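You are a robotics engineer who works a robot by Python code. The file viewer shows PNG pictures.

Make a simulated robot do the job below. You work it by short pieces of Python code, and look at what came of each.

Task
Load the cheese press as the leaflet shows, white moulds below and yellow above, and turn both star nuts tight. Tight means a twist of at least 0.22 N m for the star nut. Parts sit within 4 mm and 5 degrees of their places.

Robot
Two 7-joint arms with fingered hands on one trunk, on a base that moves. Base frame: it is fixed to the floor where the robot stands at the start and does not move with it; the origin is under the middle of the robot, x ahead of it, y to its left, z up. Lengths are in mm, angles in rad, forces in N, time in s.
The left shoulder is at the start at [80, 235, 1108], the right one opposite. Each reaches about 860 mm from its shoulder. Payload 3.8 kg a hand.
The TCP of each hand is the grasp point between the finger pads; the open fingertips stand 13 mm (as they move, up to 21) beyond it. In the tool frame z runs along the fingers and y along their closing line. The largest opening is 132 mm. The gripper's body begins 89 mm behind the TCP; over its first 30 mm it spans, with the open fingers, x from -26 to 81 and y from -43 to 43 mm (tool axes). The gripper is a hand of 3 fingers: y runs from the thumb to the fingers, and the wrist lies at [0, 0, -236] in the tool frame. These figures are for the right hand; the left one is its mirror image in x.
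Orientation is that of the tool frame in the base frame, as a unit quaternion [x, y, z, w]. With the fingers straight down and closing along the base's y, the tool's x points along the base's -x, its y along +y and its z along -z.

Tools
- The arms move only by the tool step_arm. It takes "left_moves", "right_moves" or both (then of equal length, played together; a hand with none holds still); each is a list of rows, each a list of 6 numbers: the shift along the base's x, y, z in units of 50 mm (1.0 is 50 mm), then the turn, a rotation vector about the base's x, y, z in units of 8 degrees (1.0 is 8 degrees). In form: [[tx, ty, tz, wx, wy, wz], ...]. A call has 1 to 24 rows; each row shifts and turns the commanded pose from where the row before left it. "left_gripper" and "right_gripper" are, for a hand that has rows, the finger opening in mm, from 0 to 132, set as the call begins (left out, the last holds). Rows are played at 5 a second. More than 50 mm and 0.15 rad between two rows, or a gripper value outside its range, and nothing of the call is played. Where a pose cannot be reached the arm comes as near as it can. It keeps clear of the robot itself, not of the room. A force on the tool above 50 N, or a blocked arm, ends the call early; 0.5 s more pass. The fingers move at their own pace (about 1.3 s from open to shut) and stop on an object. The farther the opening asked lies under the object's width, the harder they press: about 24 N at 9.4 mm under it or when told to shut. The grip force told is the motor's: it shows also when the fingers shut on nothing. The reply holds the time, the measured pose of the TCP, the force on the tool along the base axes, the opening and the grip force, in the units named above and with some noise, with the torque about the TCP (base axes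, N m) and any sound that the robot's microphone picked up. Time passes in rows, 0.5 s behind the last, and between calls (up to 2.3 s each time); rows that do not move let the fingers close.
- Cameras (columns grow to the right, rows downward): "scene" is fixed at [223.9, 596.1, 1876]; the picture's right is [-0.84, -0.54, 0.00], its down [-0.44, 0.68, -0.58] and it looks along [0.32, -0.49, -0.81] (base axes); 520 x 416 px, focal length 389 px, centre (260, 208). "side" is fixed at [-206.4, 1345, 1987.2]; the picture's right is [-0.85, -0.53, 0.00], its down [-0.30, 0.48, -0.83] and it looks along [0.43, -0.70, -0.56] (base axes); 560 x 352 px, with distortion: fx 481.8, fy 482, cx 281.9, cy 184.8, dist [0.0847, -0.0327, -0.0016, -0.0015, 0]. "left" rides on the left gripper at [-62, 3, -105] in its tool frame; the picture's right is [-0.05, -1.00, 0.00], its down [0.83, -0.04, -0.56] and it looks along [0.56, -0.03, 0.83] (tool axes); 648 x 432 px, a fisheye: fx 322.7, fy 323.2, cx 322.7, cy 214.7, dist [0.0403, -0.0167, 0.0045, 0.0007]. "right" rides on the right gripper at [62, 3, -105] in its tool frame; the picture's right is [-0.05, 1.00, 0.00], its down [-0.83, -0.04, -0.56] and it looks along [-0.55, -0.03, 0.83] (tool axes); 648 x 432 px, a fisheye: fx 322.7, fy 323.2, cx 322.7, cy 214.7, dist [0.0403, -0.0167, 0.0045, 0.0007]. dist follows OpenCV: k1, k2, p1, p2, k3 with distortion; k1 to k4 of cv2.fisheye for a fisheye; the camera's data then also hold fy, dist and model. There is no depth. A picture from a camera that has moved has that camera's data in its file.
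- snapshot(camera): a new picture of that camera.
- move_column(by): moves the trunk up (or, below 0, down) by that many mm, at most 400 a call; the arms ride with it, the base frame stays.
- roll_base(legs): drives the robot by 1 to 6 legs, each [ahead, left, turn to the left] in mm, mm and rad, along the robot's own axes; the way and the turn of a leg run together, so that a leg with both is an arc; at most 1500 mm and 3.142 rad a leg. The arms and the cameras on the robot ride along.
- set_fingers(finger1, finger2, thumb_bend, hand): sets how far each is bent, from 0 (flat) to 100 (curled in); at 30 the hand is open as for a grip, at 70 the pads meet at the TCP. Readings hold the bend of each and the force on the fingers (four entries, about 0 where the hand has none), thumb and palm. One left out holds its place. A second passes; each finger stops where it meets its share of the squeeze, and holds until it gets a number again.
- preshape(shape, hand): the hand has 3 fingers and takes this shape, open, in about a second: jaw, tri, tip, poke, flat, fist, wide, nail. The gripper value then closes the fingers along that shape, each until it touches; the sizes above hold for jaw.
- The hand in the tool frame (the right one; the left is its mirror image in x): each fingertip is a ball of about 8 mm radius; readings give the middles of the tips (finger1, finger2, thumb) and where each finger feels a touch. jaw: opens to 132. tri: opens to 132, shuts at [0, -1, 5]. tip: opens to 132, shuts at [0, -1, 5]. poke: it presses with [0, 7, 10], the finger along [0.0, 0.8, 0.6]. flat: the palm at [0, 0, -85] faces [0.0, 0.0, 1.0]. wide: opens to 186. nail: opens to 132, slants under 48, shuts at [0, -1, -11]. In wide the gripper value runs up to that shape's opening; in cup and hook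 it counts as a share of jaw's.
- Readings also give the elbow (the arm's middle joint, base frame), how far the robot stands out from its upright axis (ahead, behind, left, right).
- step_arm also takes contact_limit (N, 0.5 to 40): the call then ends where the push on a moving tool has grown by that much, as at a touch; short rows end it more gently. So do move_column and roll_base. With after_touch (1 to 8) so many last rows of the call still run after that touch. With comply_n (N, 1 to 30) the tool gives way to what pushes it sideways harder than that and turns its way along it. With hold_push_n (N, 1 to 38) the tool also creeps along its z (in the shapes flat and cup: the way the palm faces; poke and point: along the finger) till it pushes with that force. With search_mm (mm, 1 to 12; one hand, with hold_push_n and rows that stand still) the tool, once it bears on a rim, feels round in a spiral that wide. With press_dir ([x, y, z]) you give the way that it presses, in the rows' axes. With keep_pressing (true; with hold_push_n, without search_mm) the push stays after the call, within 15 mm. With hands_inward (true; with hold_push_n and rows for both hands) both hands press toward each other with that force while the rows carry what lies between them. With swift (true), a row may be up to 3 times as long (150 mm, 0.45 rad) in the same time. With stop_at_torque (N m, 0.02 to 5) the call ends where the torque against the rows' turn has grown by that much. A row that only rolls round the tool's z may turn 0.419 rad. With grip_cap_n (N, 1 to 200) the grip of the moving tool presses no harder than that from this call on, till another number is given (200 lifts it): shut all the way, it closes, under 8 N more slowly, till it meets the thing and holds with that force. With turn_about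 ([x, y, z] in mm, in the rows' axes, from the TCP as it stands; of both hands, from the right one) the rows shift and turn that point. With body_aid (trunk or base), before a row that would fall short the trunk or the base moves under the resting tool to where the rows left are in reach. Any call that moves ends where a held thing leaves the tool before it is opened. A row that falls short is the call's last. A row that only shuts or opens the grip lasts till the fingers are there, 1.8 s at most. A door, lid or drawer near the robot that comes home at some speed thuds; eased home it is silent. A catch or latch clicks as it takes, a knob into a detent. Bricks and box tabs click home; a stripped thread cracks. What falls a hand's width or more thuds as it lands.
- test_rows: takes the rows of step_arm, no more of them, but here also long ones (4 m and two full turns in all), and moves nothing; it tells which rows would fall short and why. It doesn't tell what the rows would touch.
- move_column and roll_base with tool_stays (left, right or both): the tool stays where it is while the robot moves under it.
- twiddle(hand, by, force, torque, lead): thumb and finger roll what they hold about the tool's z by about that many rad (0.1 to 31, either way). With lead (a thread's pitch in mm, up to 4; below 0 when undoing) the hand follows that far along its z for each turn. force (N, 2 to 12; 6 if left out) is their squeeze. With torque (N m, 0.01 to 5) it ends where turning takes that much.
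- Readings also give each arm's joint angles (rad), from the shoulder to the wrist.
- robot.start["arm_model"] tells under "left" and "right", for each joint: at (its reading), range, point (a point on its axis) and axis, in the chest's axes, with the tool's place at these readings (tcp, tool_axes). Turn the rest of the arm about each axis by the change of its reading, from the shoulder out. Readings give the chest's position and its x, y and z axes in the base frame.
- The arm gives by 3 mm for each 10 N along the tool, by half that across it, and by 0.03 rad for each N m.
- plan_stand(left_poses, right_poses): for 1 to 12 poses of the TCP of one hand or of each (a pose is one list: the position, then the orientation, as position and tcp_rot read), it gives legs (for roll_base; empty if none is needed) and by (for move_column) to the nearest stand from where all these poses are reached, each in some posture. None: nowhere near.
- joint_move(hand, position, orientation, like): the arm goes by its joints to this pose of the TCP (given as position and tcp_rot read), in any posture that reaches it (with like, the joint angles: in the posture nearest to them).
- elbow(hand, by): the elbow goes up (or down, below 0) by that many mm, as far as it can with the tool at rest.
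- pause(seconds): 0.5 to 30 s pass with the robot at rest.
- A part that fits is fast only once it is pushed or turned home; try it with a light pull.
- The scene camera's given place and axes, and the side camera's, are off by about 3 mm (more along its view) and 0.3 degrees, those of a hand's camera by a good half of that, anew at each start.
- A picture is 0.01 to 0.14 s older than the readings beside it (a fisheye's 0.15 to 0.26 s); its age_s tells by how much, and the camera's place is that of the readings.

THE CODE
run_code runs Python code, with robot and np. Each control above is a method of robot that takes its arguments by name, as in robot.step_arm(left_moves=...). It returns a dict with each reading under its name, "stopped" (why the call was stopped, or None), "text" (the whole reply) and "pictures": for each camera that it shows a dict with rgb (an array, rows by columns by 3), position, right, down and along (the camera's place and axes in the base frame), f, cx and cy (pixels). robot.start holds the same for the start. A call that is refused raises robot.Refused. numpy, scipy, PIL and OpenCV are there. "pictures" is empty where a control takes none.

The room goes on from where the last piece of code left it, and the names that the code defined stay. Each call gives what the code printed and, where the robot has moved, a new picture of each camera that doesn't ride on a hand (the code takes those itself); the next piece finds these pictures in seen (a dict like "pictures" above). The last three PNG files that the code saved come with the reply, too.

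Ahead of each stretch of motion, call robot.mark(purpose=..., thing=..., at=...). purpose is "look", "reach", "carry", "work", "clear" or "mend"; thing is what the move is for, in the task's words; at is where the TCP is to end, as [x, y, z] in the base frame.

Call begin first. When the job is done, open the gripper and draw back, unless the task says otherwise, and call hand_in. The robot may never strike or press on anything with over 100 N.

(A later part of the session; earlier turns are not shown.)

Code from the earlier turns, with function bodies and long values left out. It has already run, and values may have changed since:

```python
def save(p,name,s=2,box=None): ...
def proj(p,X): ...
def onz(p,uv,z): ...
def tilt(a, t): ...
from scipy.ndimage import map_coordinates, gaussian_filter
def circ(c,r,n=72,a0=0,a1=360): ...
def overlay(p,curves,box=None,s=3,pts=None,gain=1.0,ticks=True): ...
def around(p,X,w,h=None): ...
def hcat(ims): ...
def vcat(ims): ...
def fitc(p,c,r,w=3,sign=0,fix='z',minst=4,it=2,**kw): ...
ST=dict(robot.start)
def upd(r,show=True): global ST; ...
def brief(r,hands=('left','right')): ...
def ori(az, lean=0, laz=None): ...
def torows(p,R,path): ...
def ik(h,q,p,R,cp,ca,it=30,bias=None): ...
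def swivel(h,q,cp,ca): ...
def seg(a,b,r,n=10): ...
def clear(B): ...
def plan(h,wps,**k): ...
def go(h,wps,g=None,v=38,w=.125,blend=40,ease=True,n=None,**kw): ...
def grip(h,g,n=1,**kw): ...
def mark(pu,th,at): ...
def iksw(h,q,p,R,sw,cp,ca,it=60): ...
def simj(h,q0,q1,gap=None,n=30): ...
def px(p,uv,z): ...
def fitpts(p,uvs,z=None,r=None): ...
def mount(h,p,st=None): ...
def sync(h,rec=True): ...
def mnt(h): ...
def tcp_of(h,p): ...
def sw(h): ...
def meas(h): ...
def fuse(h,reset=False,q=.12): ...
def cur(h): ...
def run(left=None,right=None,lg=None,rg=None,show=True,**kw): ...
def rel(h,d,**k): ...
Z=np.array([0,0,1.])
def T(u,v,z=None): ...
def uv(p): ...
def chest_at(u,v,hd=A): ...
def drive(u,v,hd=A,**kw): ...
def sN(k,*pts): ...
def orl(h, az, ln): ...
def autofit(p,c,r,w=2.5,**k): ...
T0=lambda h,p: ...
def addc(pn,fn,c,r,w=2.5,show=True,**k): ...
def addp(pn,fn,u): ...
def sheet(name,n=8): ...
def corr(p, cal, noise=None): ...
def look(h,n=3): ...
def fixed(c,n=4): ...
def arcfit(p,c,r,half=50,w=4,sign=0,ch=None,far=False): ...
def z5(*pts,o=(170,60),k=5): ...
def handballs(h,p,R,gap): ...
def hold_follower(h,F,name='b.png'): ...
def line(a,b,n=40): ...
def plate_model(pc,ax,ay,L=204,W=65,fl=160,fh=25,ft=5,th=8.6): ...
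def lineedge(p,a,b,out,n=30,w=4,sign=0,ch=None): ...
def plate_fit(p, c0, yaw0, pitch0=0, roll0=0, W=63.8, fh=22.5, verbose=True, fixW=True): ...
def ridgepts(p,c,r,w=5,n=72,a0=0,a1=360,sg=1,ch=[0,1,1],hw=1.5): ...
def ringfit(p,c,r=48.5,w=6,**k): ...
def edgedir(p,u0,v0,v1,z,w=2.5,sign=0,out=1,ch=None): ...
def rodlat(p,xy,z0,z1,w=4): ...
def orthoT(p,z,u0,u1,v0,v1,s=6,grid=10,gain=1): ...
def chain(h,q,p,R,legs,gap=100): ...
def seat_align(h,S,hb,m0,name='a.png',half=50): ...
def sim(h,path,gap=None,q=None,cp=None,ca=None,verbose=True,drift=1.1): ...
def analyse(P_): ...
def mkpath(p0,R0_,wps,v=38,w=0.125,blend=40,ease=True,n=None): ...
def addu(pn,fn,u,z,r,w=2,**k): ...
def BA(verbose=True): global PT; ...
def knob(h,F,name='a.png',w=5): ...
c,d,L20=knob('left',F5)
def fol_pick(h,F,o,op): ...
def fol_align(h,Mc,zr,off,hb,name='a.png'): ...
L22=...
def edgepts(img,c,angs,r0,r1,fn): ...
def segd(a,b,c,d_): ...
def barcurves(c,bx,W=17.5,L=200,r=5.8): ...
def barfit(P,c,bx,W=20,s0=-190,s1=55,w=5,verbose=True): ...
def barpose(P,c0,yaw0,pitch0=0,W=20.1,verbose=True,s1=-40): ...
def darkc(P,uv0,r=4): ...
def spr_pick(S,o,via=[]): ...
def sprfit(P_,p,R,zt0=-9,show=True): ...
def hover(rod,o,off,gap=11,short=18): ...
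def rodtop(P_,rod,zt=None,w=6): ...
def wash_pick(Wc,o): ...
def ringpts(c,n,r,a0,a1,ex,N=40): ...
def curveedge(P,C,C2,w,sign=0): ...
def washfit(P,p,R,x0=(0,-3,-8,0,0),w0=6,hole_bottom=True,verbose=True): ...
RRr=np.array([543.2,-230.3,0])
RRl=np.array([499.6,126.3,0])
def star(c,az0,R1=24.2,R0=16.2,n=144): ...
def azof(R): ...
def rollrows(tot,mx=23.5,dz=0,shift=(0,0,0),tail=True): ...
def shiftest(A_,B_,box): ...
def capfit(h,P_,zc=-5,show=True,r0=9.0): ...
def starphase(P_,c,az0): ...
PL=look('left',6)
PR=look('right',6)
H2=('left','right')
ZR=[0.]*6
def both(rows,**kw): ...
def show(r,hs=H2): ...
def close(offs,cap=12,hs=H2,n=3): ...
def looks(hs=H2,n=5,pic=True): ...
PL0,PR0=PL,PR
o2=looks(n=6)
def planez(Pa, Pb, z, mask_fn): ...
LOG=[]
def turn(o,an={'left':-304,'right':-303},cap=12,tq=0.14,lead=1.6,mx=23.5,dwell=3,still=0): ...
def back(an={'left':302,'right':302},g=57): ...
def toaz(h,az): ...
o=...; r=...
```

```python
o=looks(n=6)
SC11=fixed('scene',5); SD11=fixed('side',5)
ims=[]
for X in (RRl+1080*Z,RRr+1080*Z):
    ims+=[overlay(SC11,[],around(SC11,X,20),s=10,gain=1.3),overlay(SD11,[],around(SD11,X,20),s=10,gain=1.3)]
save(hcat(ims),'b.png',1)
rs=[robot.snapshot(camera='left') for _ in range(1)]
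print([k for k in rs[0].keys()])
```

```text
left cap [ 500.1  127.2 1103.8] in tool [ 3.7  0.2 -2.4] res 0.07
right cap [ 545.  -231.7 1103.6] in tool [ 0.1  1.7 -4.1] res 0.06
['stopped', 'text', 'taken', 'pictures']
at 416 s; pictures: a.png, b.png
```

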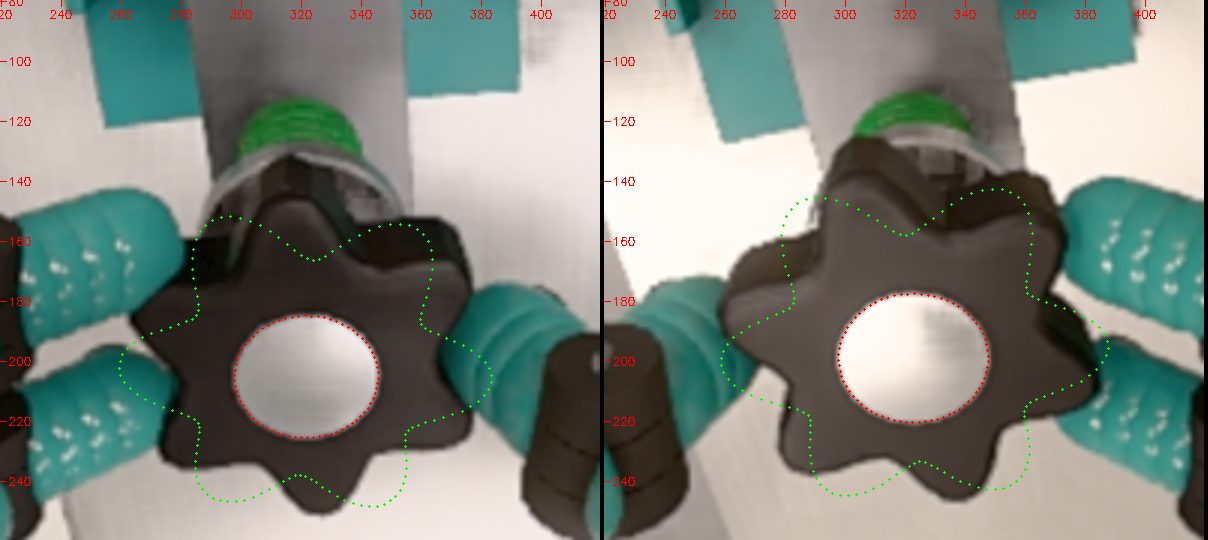

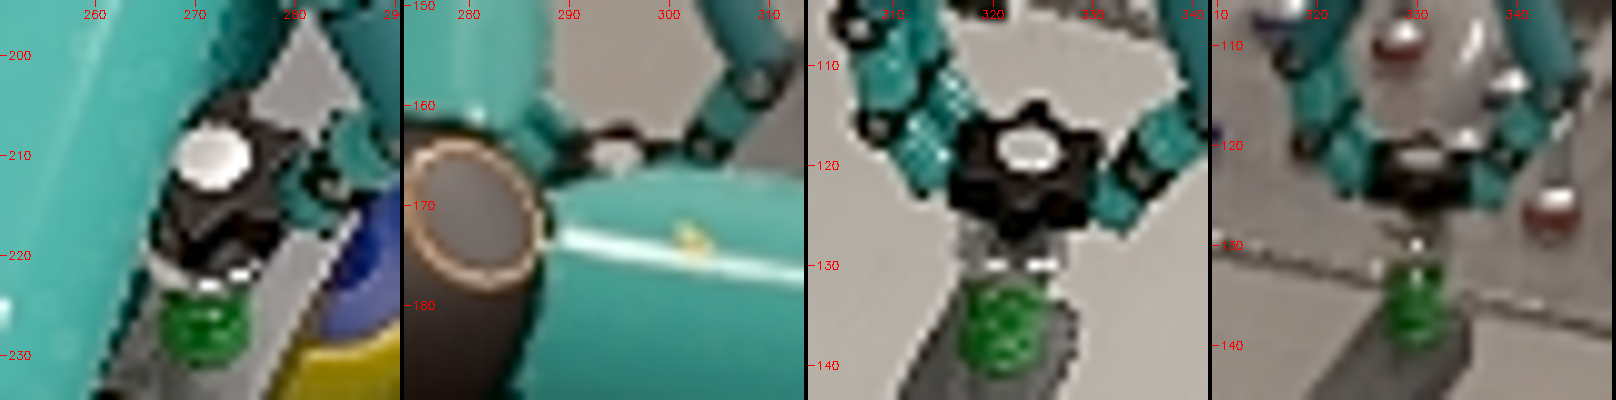

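```python
def starphase(P_,c):
    I=np.log(P_.get('flt',P_['rgb'].astype(float)).mean(2)+25); I=gaussian_filter(I,0.8); gy,gx=np.gradient(I)
    d=c-P_['position']; sc_=[]; phs=np.arange(0,60,1.)
    for ph in phs:
        S=star(c-1.2*Z,ph,23.7,15.9,n=240); u_=proj(P_,S); t=np.gradient(u_,axis=0); t/=np.linalg.norm(t,axis=1)[:,None]
        g=np.abs(map_coordinates(gx,[u_[:,1],u_[:,0]],order=1)*t[:,1]-map_coordinates(gy,[u_[:,1],u_[:,0]],order=1)*t[:,0])
        k=((S-c)[:,:2]@d[:2])/np.linalg.norm(d[:2])>-6
        sc_.append(np.minimum(g[k],.12).mean())
    return phs[int(np.argmax(sc_))]
def looks(hs=H2,n=5,pic=True):
    out={}; ims=[]
    for h in hs:
        P_=look(h,n); c,_,o_=capfit(h,P_); ph=starphase(P_,c); dph=(ph-azof(cur(h)[1])+30)%60-30; out[h]=(c,o_,P_,ph,dph); print('    phase',ph,'rel %.1f'%dph)
        ims.append(overlay(P_,[circ(c,9),star(c-1*Z,ph,23.7,15.9)],(220,80,420,260),s=3,gain=1.5))
    if pic: save(hcat(ims),'a.png',1)
    return out
o=looks(n=3)
```

```text
left cap [ 500.1  127.2 1103.8] in tool [ 3.7  0.2 -2.5] res 0.08
    phase 49.0 rel -22.2
right cap [ 545.  -231.7 1103.6] in tool [ 0.1  1.7 -4.1] res 0.05
    phase 54.0 rel -14.7
at 416 s; pictures: a.png
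```

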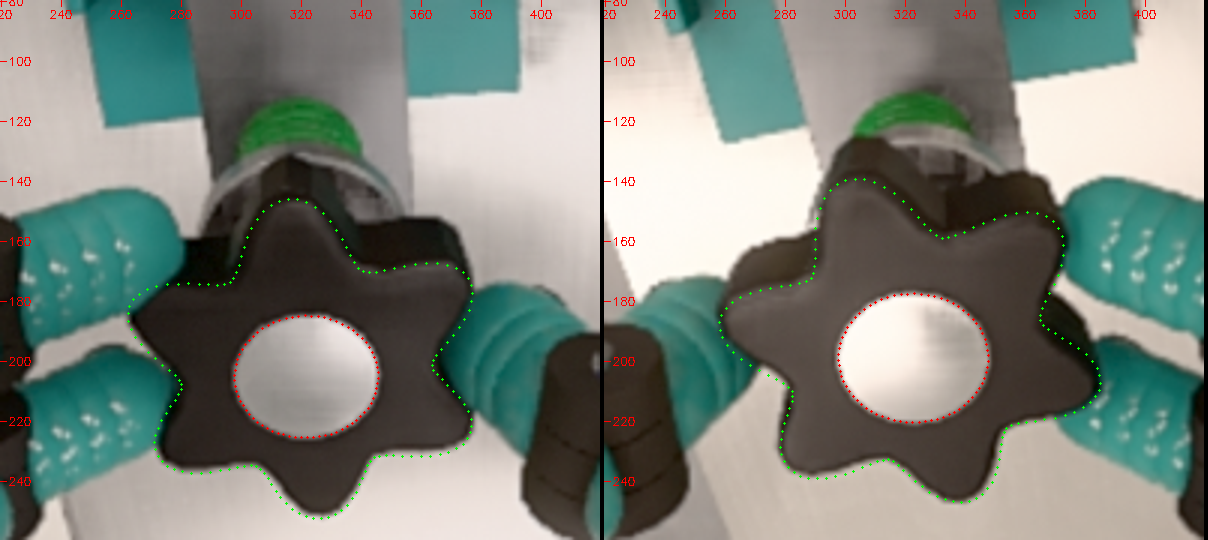

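```python
def wind(o,tgt={'left':245,'right':240},g=57,hs=H2):
    rows={}
    for h in hs:
        ph=o[h][3] if o else None; az=tgt[h] if ph is None else tgt[h]+((ph-tgt[h]+42)%60-42)
        sh=(o[h][0]-5*Z-meas(h)[0])*0.7 if o else np.zeros(3)
        rows[h]=[ZR]+rollrows(toaz(h,az),shift=sh)+[ZR]
    return both(rows,**{h+'_gripper':g for h in hs})
def stroke(o,end={'left':-56,'right':-60},cap=12,tq=0.2,lead=1.6,mx=23.5,hs=H2,still=2):
    rows={}
    for h in hs:
        off=o[h][1]*[0.8,0.8,0.7]+np.array([0,0,5*0.7]); s=cur(h)[1].apply(off)/50
        rows[h]=[[float(s[0]),float(s[1]),float(s[2]),0,0,float(np.clip(o[h][4],-8,8)/8)]]+[ZR]*2
    r=both(rows,**{h+'_gripper':0 for h in hs},grip_cap_n=cap)
    rows={}
    for h in hs:
        a=toaz(h,end[h]); rows[h]=rollrows(a,mx=mx,dz=lead*a/360)+[ZR]*still
    return both(rows,stop_at_torque=tq)
r=wind(o); show(r)
o=looks(n=4)
r=stroke(o); show(r)
o=looks(n=4)
```

```text
t 420.8 stopped: None []
   left [ 499.1  128.5 1099.6] az -130 F [-0.7, -0.3, 0.3] mean None M [-0.01, -0.02, 0.0] gap 56.9 g 0.1 q7 2.06 sw 101
   right [ 544.2 -231.8 1098.5] az -126 F [-0.4, -0.1, -0.4] mean None M [0.0, -0.02, 0.02] gap 56.8 g 0.1 q7 -2.44 sw 87
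left cap [ 499.2  125.5 1104.9] in tool [ 2.   2.2 -5.3] res 0.08
    phase 52.0 rel 2.2
right cap [ 542.7 -232.1 1105.2] in tool [-1.   1.1 -6.7] res 0.07
    phase 51.0 rel -3.0
t 423.1 stopped: stopped in row 3 (left hand): the torque grew by the amount asked; the commanded pose is now the measured one []
   left [ 499.6  124.6 1100.2] az -161 F [0.1, 0.5, 2.3] mean None M [-0.01, 0.11, -0.36] gap 37.3 g 12.5 q7 1.54 sw 100
   right [ 543.3 -233.5 1099.4] az -162 F [-0.6, -2.7, 2.0] mean None M [-0.01, 0.07, -0.09] gap 38.8 g 9.1 q7 -1.85 sw 91
left cap [ 499.2  125.  1105.1] in tool [-0.5  0.2 -4.9] res 0.04
    phase 31.0 rel 12.1
right cap [ 543.7 -231.  1104.1] in tool [-2.2 -1.1 -4.7] res 0.06
    phase 27.0 rel 9.4
at 423 s; pictures: scene, side, a.png
```

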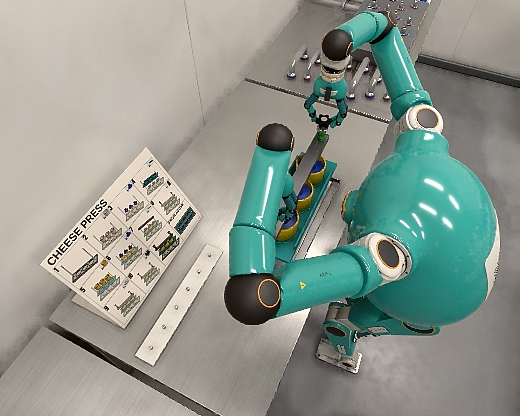

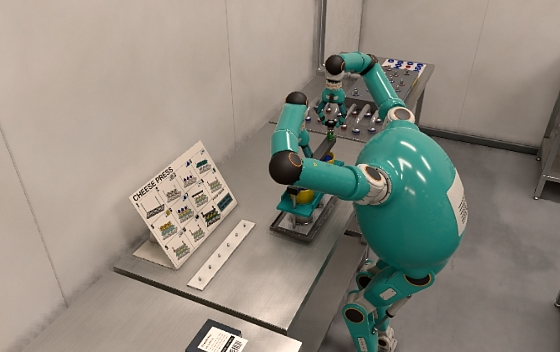

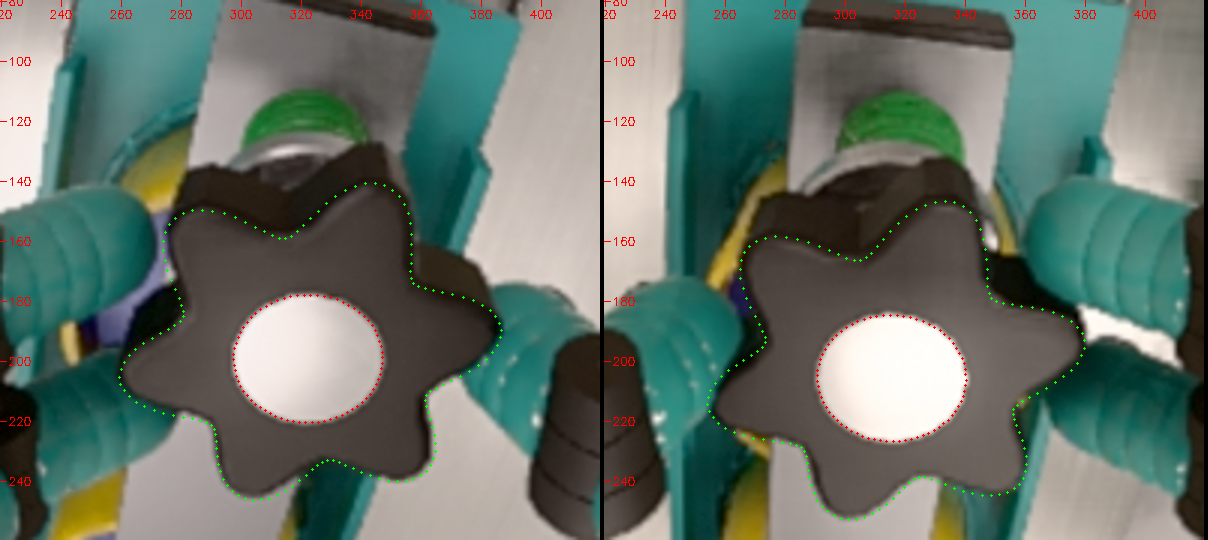

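```python
PLf=look('left',8); PRf=look('right',8)
SC12=fixed('scene',12); SD12=fixed('side',12)
print(proj(PLf,RRr+1070*Z),proj(PRf,RRl+1070*Z))
save(hcat([PLf['rgb'],PRf['rgb']]),'a.png',1)
ims=[]
def stackc(X,zn): return [circ(X+1023*Z,12.5,24),circ(X+1069*Z,17.5,24),circ(X+zn*Z,9,24),circ(X+(zn-31.4)*Z,10,24)]
for X,zn in ((RRl,1105),(np.array([543.9,-231.3,0]),1104.3)):
    ims.append(hcat([overlay(SC12,stackc(X,zn),around(SC12,X+1070*Z,20),s=12,gain=1.3),overlay(SD12,stackc(X,zn),around(SD12,X+1070*Z,20),s=12,gain=1.3)]))
save(vcat(ims),'b.png',1)
```

```text
[[248.  427.9]] [[282.4 435.6]]
at 423 s; pictures: a.png, b.png
```

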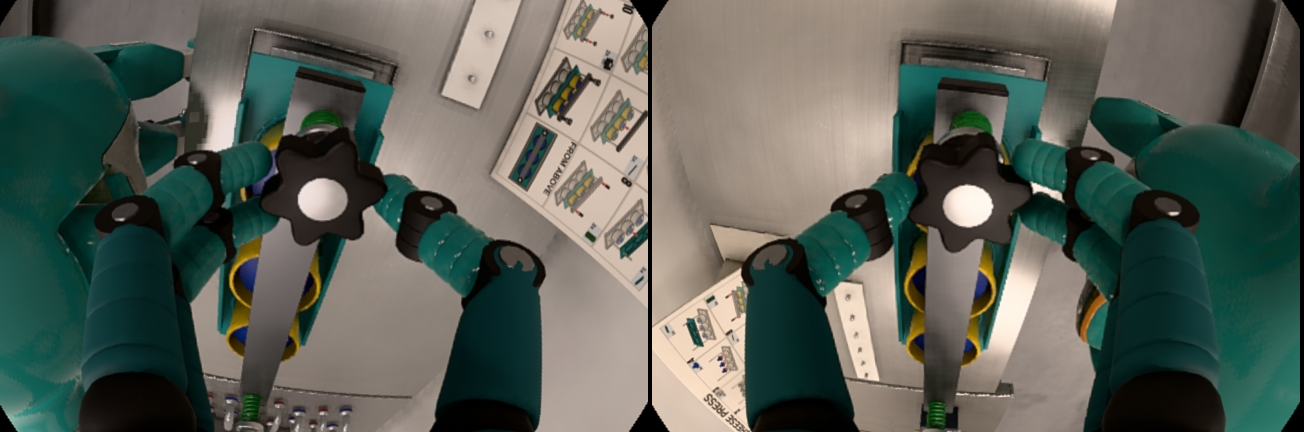

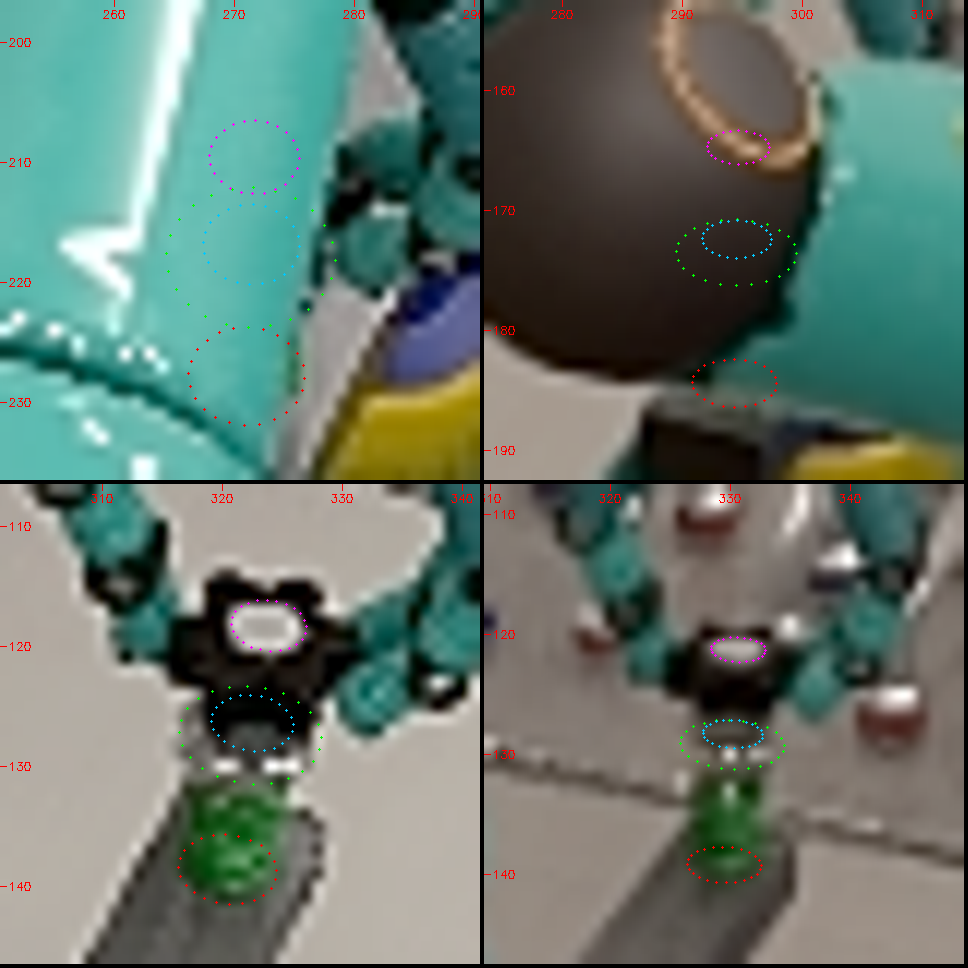

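```python
def stk(X,zs=(1023,1063,1069),rs=(12.5,17.5,17.5)): return [circ(X+z*Z,r,36) for z,r in zip(zs,rs)]
a=overlay(PLf,stk(np.array([543.9,-231.3,0])),(222,385,282,432),s=13,gain=1.5)
b_=overlay(PRf,stk(RRl),(255,385,315,432),s=13,gain=1.5)
save(hcat([a,b_]),'a.png',1)
Nn=np.array([676.2,198.8,0])
ims=[overlay(P_,[circ(Nn+808*Z,10,36),circ(Nn+839*Z,9,36),star(Nn+825*Z,37,23.7,15.9)],around(P_,Nn+822*Z,36),s=10,gain=2.2) for P_ in (L22,L20)]
save(hcat(ims),'b.png',1)
```

```text
at 423 s; pictures: a.png, b.png
```

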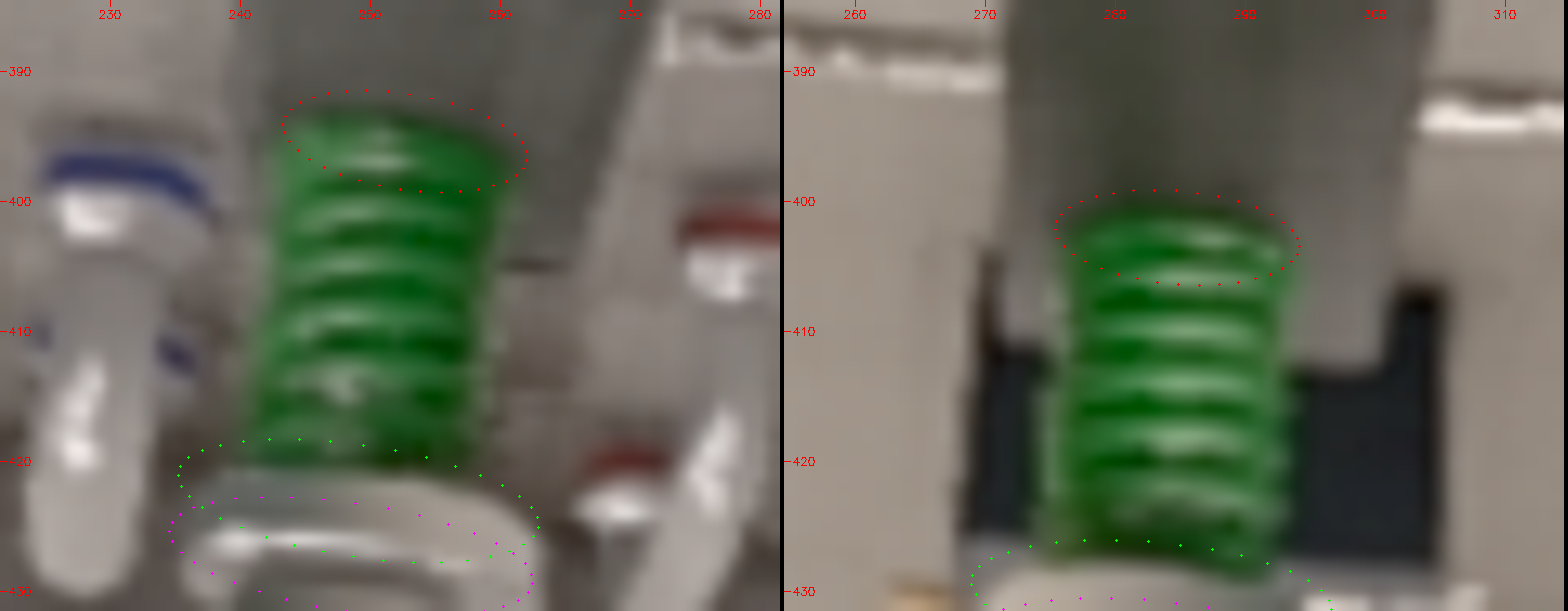

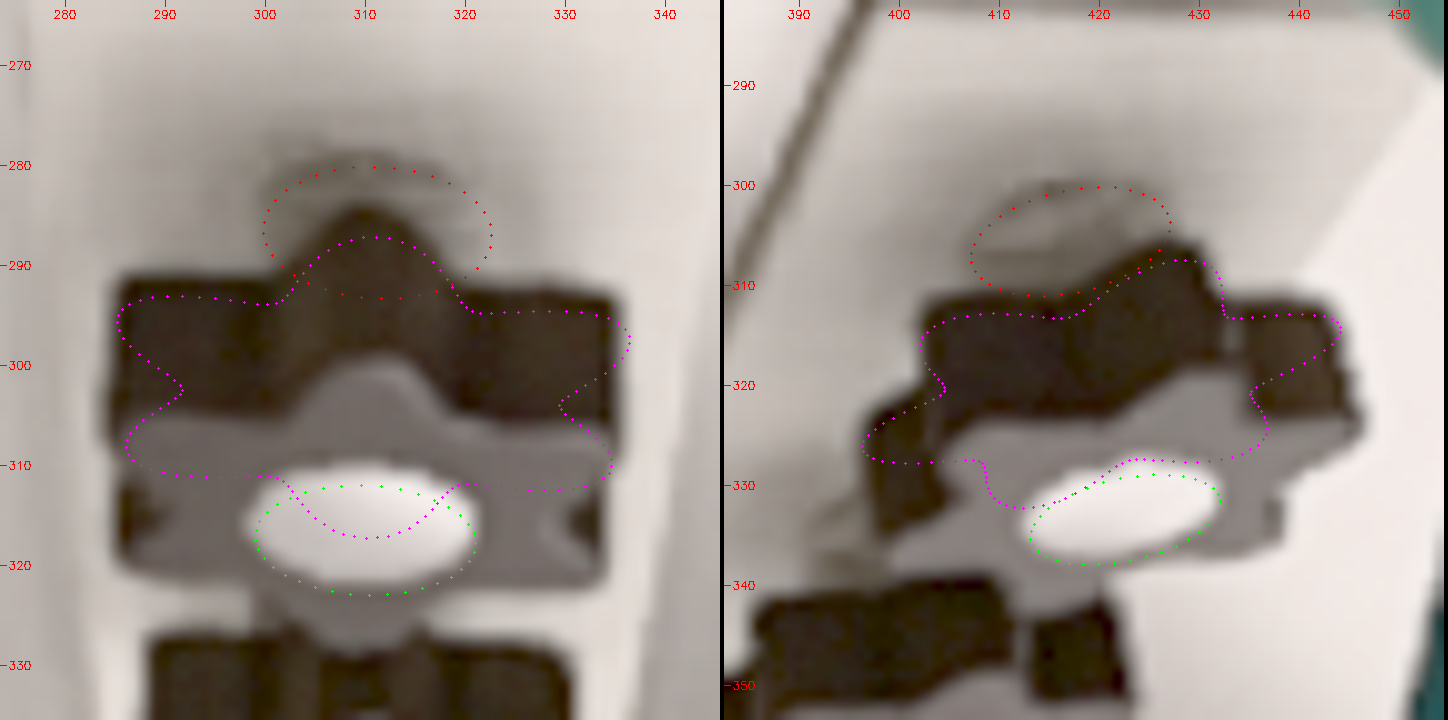

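```python
mark('work','tighten right star nut',np.r_[RRr[:2],1099])
r=both({'right':[[0,0,-0.025/50,0,0,-6/8]]*22},stop_at_torque=0.24); show(r)
o=looks(n=4)
```

```text
t 424.4 stopped: stopped in row 4 (right hand): the torque grew by the amount asked; the commanded pose is now the measured one []
   left [ 500.1  124.2 1099.4] az -162 F [-0.1, -0.2, 0.4] mean None M [-0.02, 0.06, -0.29] gap 37.3 g 11.8 q7 1.53 sw 100
   right [ 542.6 -233.1 1099.7] az 179 F [-0.8, -0.6, 0.9] mean None M [0.06, 0.07, 0.06] gap 37.8 g 11.8 q7 -1.54 sw 92
left cap [ 499.2  125.  1104.9] in tool [-0.5  0.2 -4.7] res 0.06
    phase 32.0 rel 13.1
right cap [ 543.3 -231.4 1104. ] in tool [-1.7 -0.8 -4.3] res 0.05
    phase 14.0 rel 15.0
at 424 s; pictures: scene, side, a.png
```

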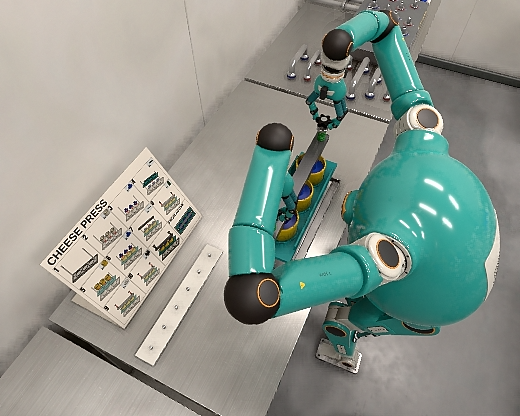

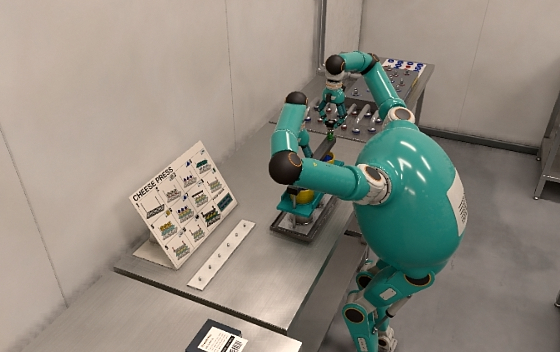

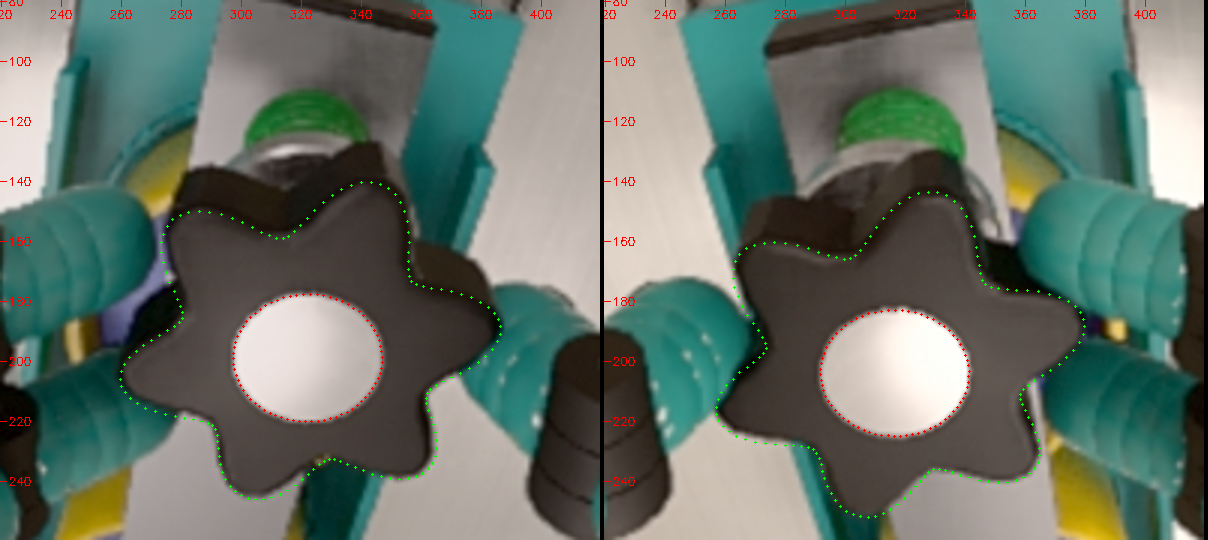

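```python
print(set(l for e in LOG if isinstance(e,dict) and 'text' in e for l in e['text'].split('\n') if any(w in l.lower() for w in ('sound','heard','crack','thud','click'))), type(LOG[-1]))
r=both({'right':[ZR]*3},right_gripper=0,grip_cap_n=24); show(r,['right'])
m0=r['right_moment'][2]
r=both({'right':[[0,0,0,0,0,-3/8]]*24},stop_at_torque=float(round(0.36-m0,2))); show(r)
print([l for l in r['text'].split('\n') if not l.startswith(('left','right','chest','trunk','robot','stands'))])
o=looks(n=4)
```

```text
set() <class 'dict'>
t 425.1 stopped: None []
   right [ 542.5 -233.1 1099.9] az 179 F [-0.4, -0.5, 0.6] mean [-0.95, -0.26, 1.1] M [0.04, 0.11, -0.01] gap 36.9 g 24.0 q7 -1.53 sw 92
t 427.0 stopped: stopped in row 4 (right hand): the torque grew by the amount asked; the commanded pose is now the measured one []
   left [ 499.6  124.4 1100.2] az -162 F [0.0, 0.7, -0.1] mean None M [0.02, 0.09, -0.24] gap 37.3 g 12.4 q7 1.53 sw 100
   right [ 543.2 -232.7 1100.1] az 170 F [0.1, -0.3, 0.4] mean None M [0.08, 0.08, 0.09] gap 36.0 g 24.4 q7 -1.39 sw 92
['time: 427.0', 'stopped in row 4 (right hand): the torque grew by the amount asked; the commanded pose is now the measured one']
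left cap [ 499.2  125.  1104.8] in tool [-0.5  0.2 -4.6] res 0.07
    phase 32.0 rel 13.1
right cap [ 544.1 -231.1 1104. ] in tool [-1.7 -0.6 -4. ] res 0.07
    phase 8.0 rel 17.9
at 427 s; pictures: scene, side, a.png
```

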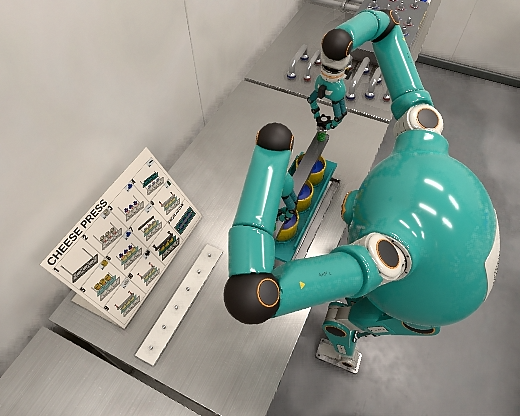

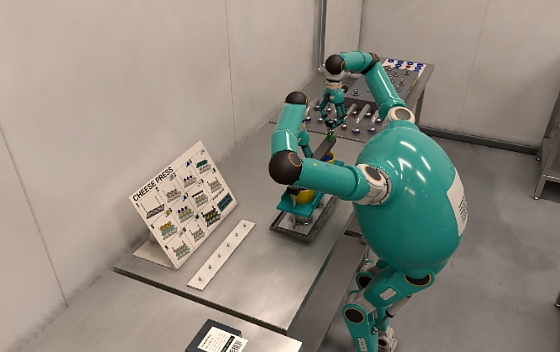

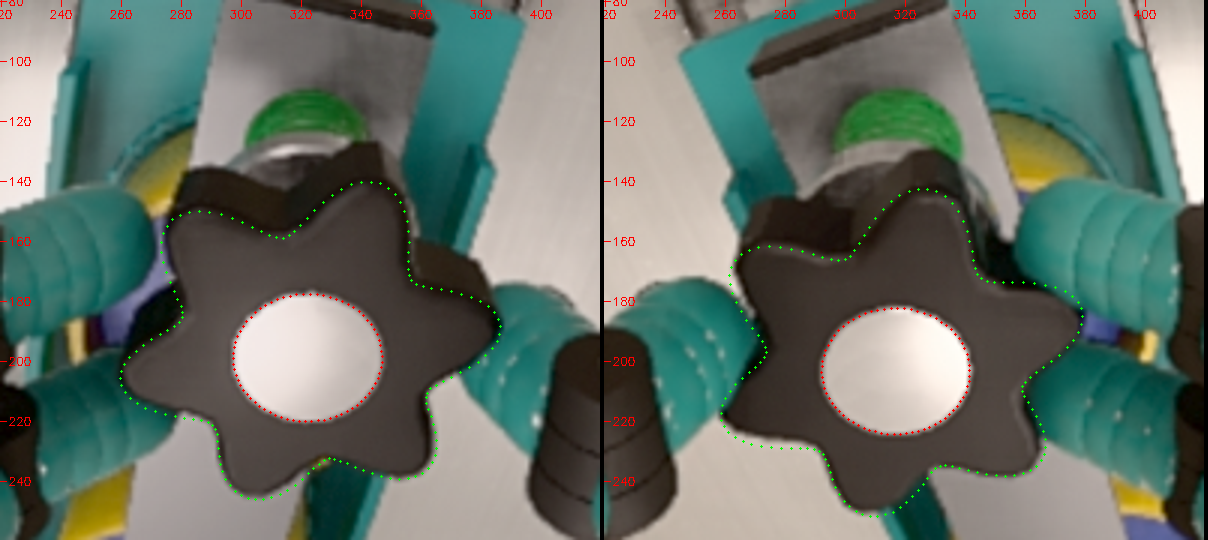

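```python
mark('work','tighten both star nuts',np.r_[RRl[:2],1099])
r=both({'left':[[0,0,0,0,0,-1.5/8]]*6+[ZR]*1,'right':[ZR]*2+[[0,0,0,0,0,-1./8]]*4+[ZR]*1},left_gripper=0,grip_cap_n=24); show(r)
o=looks(n=4)
```

```text
t 428.6 stopped: None []
   left [ 499.9  124.6 1099.9] az -170 F [1.7, 0.6, -1.5] mean None M [0.06, 0.07, 0.44] gap 35.7 g 23.9 q7 1.40 sw 99
   right [ 543.6 -233.1 1100.1] az 166 F [-2.5, -1.2, 3.0] mean None M [0.06, -0.02, 0.44] gap 36.0 g 24.3 q7 -1.33 sw 92
left cap [ 499.2  125.  1103.9] in tool [-0.5  0.6 -4.1] res 0.08
    phase 28.0 rel 18.0
right cap [ 544.4 -231.5 1104.1] in tool [-1.8 -0.4 -4. ] res 0.08
    phase 4.0 rel 17.7
at 429 s; pictures: scene, side, a.png
```

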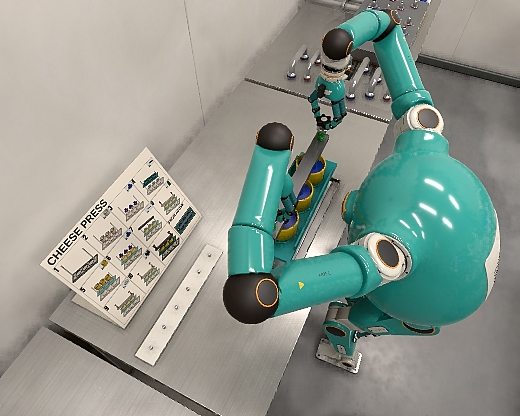

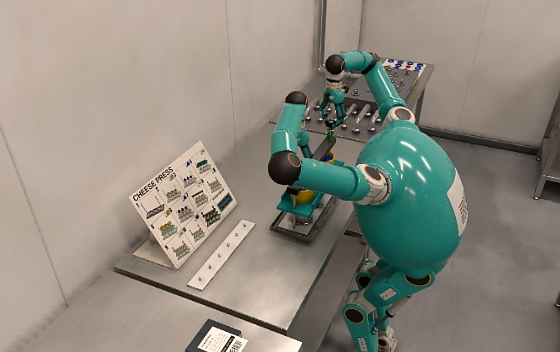

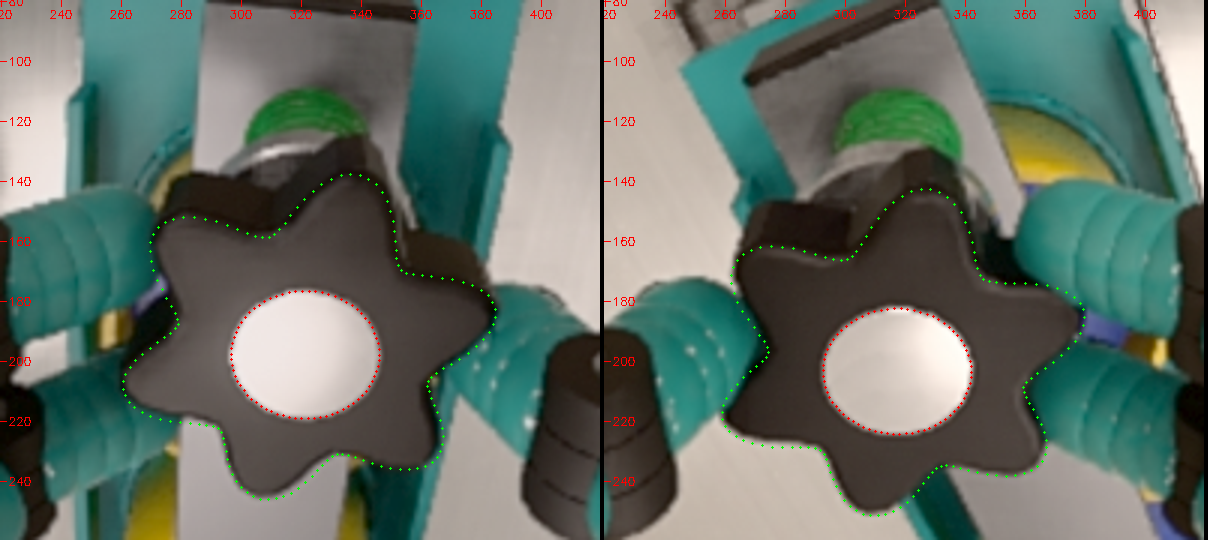

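```python
pl_,Rl=cur('left'); pr,Rr=cur('right')
eL=pl_+Rl.apply([-135,0,0]); eR=pr+Rr.apply([135,0,0]); print(uv(eL),uv(eR))
paL=plan('left',[(eL,Rl)],v=24,ease='soft'); paR=plan('right',[(eR,Rr)],v=24,ease='soft')
sim('left',paL,gap=70); sim('right',paR,gap=70)
mark('clear','both star nuts',eL)
r=both({h:[ZR] for h in H2},left_gripper=72,right_gripper=72); show(r)
paL=plan('left',[(eL,Rl)],v=24,ease='soft'); paR=plan('right',[(eR,Rr)],v=24,ease='soft')
run(left=paL,right=paR)
QL=look('left',8); QR=look('right',8)
XL=np.array([499.3,125.4,0]); XR=np.array([543.9,-231.3,0])
save(hcat([overlay(QL,[],around(QL,XL+1065*Z,55,70),s=7,gain=1.8),overlay(QR,[],around(QR,XR+1065*Z,55,70),s=7,gain=1.8)]),'a.png',1)
save(hcat([QL['rgb'],QR['rgb']]),'b.png',1)
```

```text
[504.2 197.5] [ 463.5 -423.9]
left rows 9 err 0.0 hand {'rodL': 29, 'rodR': 344, 'leaf': 345} arm {'rodL': 198, 'rodR': 404, 'leaf': 477} elbow [ 269.  444. 1228.] swivel 85 reach 328-337 q [2.41, 1.87, -1.34, 2.19, -0.95, 1.89, 0.99]
right rows 9 err 0.0 hand {'rodL': 334, 'rodR': 30, 'leaf': 473} arm {'rodL': 409, 'rodR': 196, 'leaf': 564} elbow [ 392. -616. 1224.] swivel 84 reach 306-332 q [2.16, 1.89, -0.98, 2.31, 2.32, -1.88, -1.7]
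t 430.0 stopped: None []
   left [ 499.5  125.  1099.9] az -171 F [-0.1, -0.3, -0.1] mean [0.41, 0.1, 0.23] M [0.04, 0.01, 0.01] gap 72.2 g 0.0 q7 1.39 sw 99
   right [ 543.7 -232.7 1099.4] az 166 F [-0.5, -0.4, 0.1] mean [-0.91, -0.76, 1.34] M [0.03, -0.01, 0.02] gap 72.0 g 0.0 q7 -1.31 sw 92
t 432.3 stopped: None
  left [476.6, 256.4, 1100.7] z [0.003, -0.003, -1.0] yaz -170.2 F [-0.1, -0.5, -0.6] M [0.03, -0.01, -0.01] gap 72.3 g 0.0 elb [269.6, 441.6, 1225.1] q [2.36, 1.86, -1.28, 2.19, -0.94, 1.88, 1.0]
  right [510.4, -362.8, 1100.5] z [-0.004, 0.012, -1.0] yaz 166.2 F [0.5, -0.5, -0.2] M [-0.01, 0.0, 0.0] gap 71.9 g 0.0 elb [391.5, -616.8, 1223.7] q [2.12, 1.89, -0.94, 2.31, 2.33, -1.88, -1.7]
  >> left joints allow a turn about the tool's z of: [4.014, -1.92]
  >> right joints allow a turn about the tool's z of: [4.712, -1.222]
  est left [ 476.2  257.2 1100. ] swivel 85 reach 337
  est right [ 511.2 -363.5 1099.9] swivel 84 reach 306
at 432 s; pictures: scene, side, a.png, b.png
```

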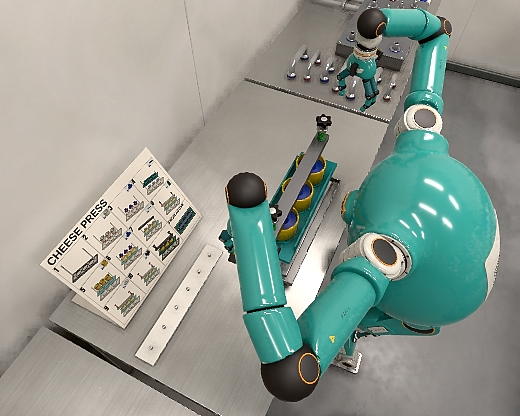

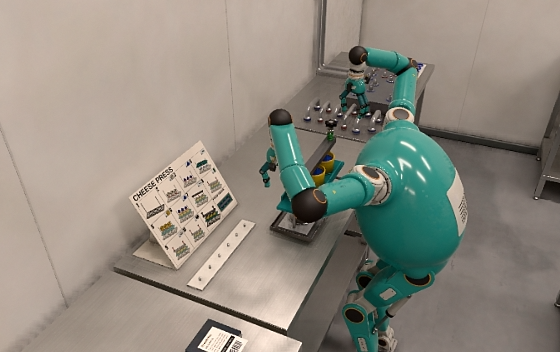

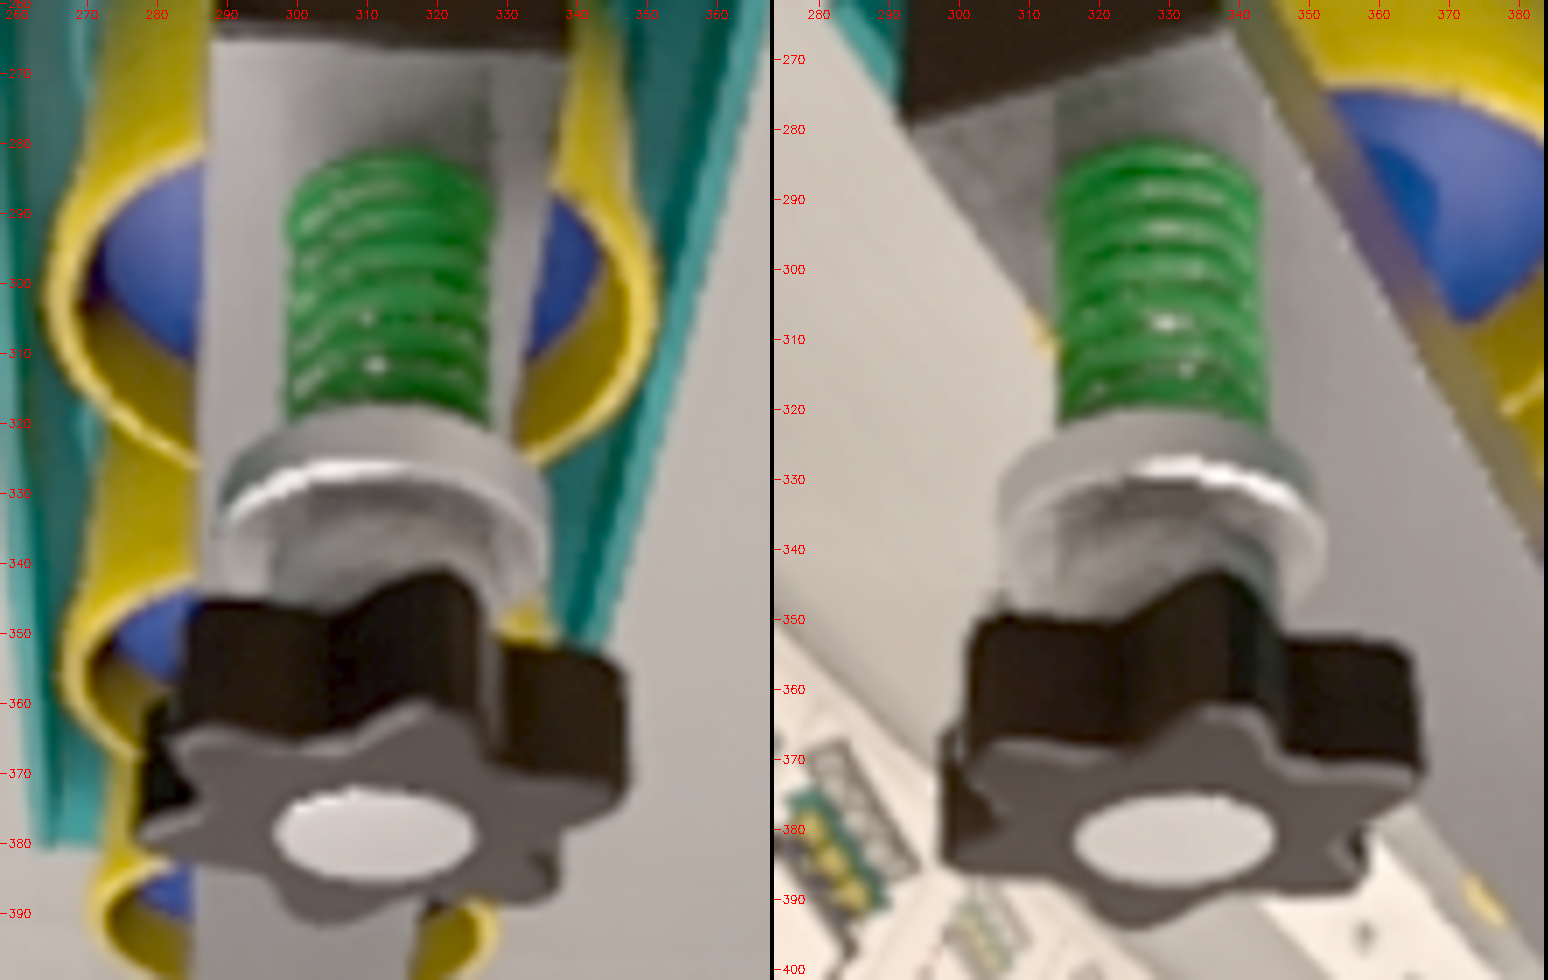

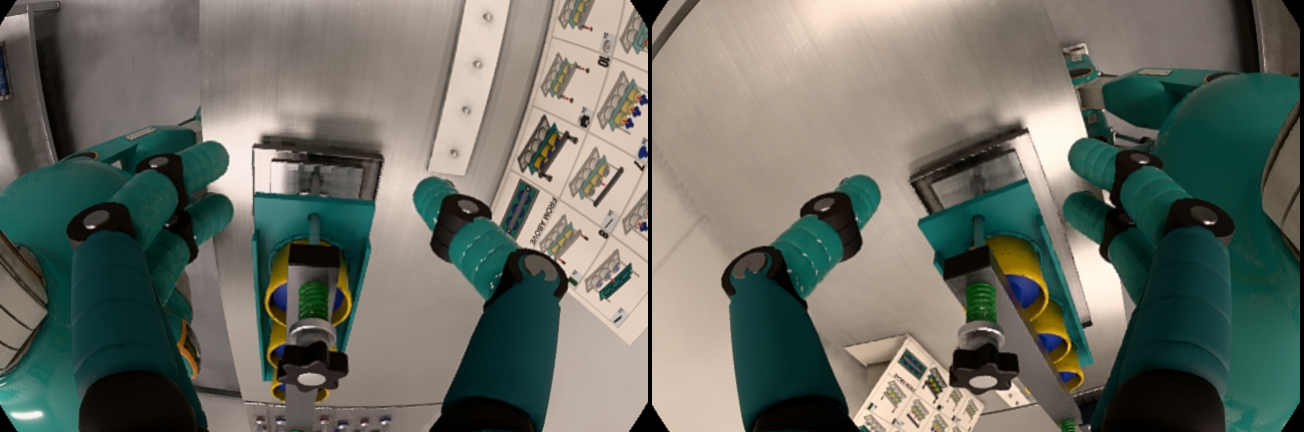

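```python
def nearz(P_,X,r,py):
    d=(P_['position']-X)*[1,1,0]; d/=np.linalg.norm(d); zs=np.arange(1000,1120,.1)
    v=proj(P_,X[None]*[1,1,0]+r*d+zs[:,None]*Z)[:,1]; return round(float(zs[np.argmin(np.abs(v-py))]),1)
for P_,X,x0 in ((QL,XL,312),(QR,XR,330)):
    I=P_.get('flt',P_['rgb'].astype(float))
    c,r_,E,e=fitc(P_,np.ravel(onz(P_,(311,378.7) if P_ is QL else (330.7,381.3),1104)),9,w=3,sign=-1,fix='z'); print('cap',c,r_)
    zs=np.arange(1095,1112,.1); cu=proj(P_,c)[0]; print('cap z on axis',zs[np.argmin(np.abs(proj(P_,X[None]+zs[:,None]*Z)[:,1]-cu[1]))])
    print([(y,I[y,x0-3:x0+4].mean(0).round().astype(int).tolist()) for y in range(314,348)])
print('L foot',nearz(QL,XL,12.5,280.7),'wash bot',nearz(QL,XL,17.5,317),'wash top',nearz(QL,XL,16.7,328),'hub',[nearz(QL,XL,r,333) for r in (10,11,12)])
print('R foot',nearz(QR,XR,12.5,281.5),'wash bot',nearz(QR,XR,17.5,319.5),'wash top',nearz(QR,XR,16.7,329.7),'hub',[nearz(QR,XR,r,335.5) for r in (10,11,12)])
ims=[]
for P_,X in ((QL,XL),(QR,XR)):
    ims.append(overlay(P_,[circ(X+1063*Z,17.5,48),circ(X+1071*Z,17.5,48),circ(X+1073*Z,11,48)],around(P_,X+1073*Z,32,28),s=13,gain=1.2))
save(hcat(ims),'a.png',1)
```

```text
cap [ 498.6  124.6 1104. ] 9.103116064631282
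cap z on axis 1104.2999999999915
[(314, [9, 40, 8]), (315, [8, 36, 6]), (316, [10, 30, 6]), (317, [34, 42, 26]), (318, [86, 84, 74]), (319, [105, 98, 91]), (320, [107, 98, 93]), (321, [106, 97, 91]), (322, [106, 97, 91]), (323, [104, 95, 89]), (324, [102, 93, 87]), (325, [129, 120, 115]), (326, [199, 191, 187]), (327, [152, 144, 141]), (328, [87, 81, 79]), (329, [44, 39, 37]), (330, [35, 31, 29]), (331, [37, 32, 29]), (332, [45, 39, 36]), (333, [57, 51, 46]), (334, [70, 62, 57]), (335, [75, 67, 62]), (336, [76, 68, 63]), (337, [79, 71, 66]), (338, [82, 74, 69]), (339, [81, 73, 68]), (340, [73, 65, 60]), (341, [59, 52, 48]), (342, [43, 37, 34]), (343, [26, 22, 19]), (344, [14, 12, 10]), (345, [6, 5, 4]), (346, [4, 2, 1]), (347, [3, 2, 1])]
cap [ 544.3 -229.1 1104. ] 9.2771273265514
cap z on axis 1105.0999999999908
[(314, [47, 72, 41]), (315, [36, 66, 32]), (316, [17, 59, 18]), (317, [11, 59, 15]), (318, [13, 56, 14]), (319, [27, 57, 23]), (320, [60, 73, 51]), (321, [101, 99, 86]), (322, [106, 98, 90]), (323, [105, 95, 88]), (324, [104, 94, 87]), (325, [101, 91, 83]), (326, [108, 96, 88]), (327, [167, 154, 145]), (328, [218, 204, 195]), (329, [206, 193, 185]), (330, [88, 79, 72]), (331, [38, 31, 26]), (332, [44, 37, 32]), (333, [44, 37, 32]), (334, [43, 36, 31]), (335, [45, 38, 32]), (336, [55, 48, 43]), (337, [62, 55, 50]), (338, [66, 59, 53]), (339, [71, 64, 57]), (340, [77, 69, 63]), (341, [78, 71, 64]), (342, [73, 66, 60]), (343, [63, 56, 50]), (344, [50, 44, 39]), (345, [37, 31, 26]), (346, [25, 20, 16]), (347, [16, 11, 7])]
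L foot 1025.7 wash bot 1065.8 wash top 1074.6 hub [1073.9, 1074.7, 1075.4]
R foot 1025.0 wash bot 1066.4 wash top 1074.5 hub [1074.6, 1075.3, 1076.0]
at 432 s; pictures: a.png
```

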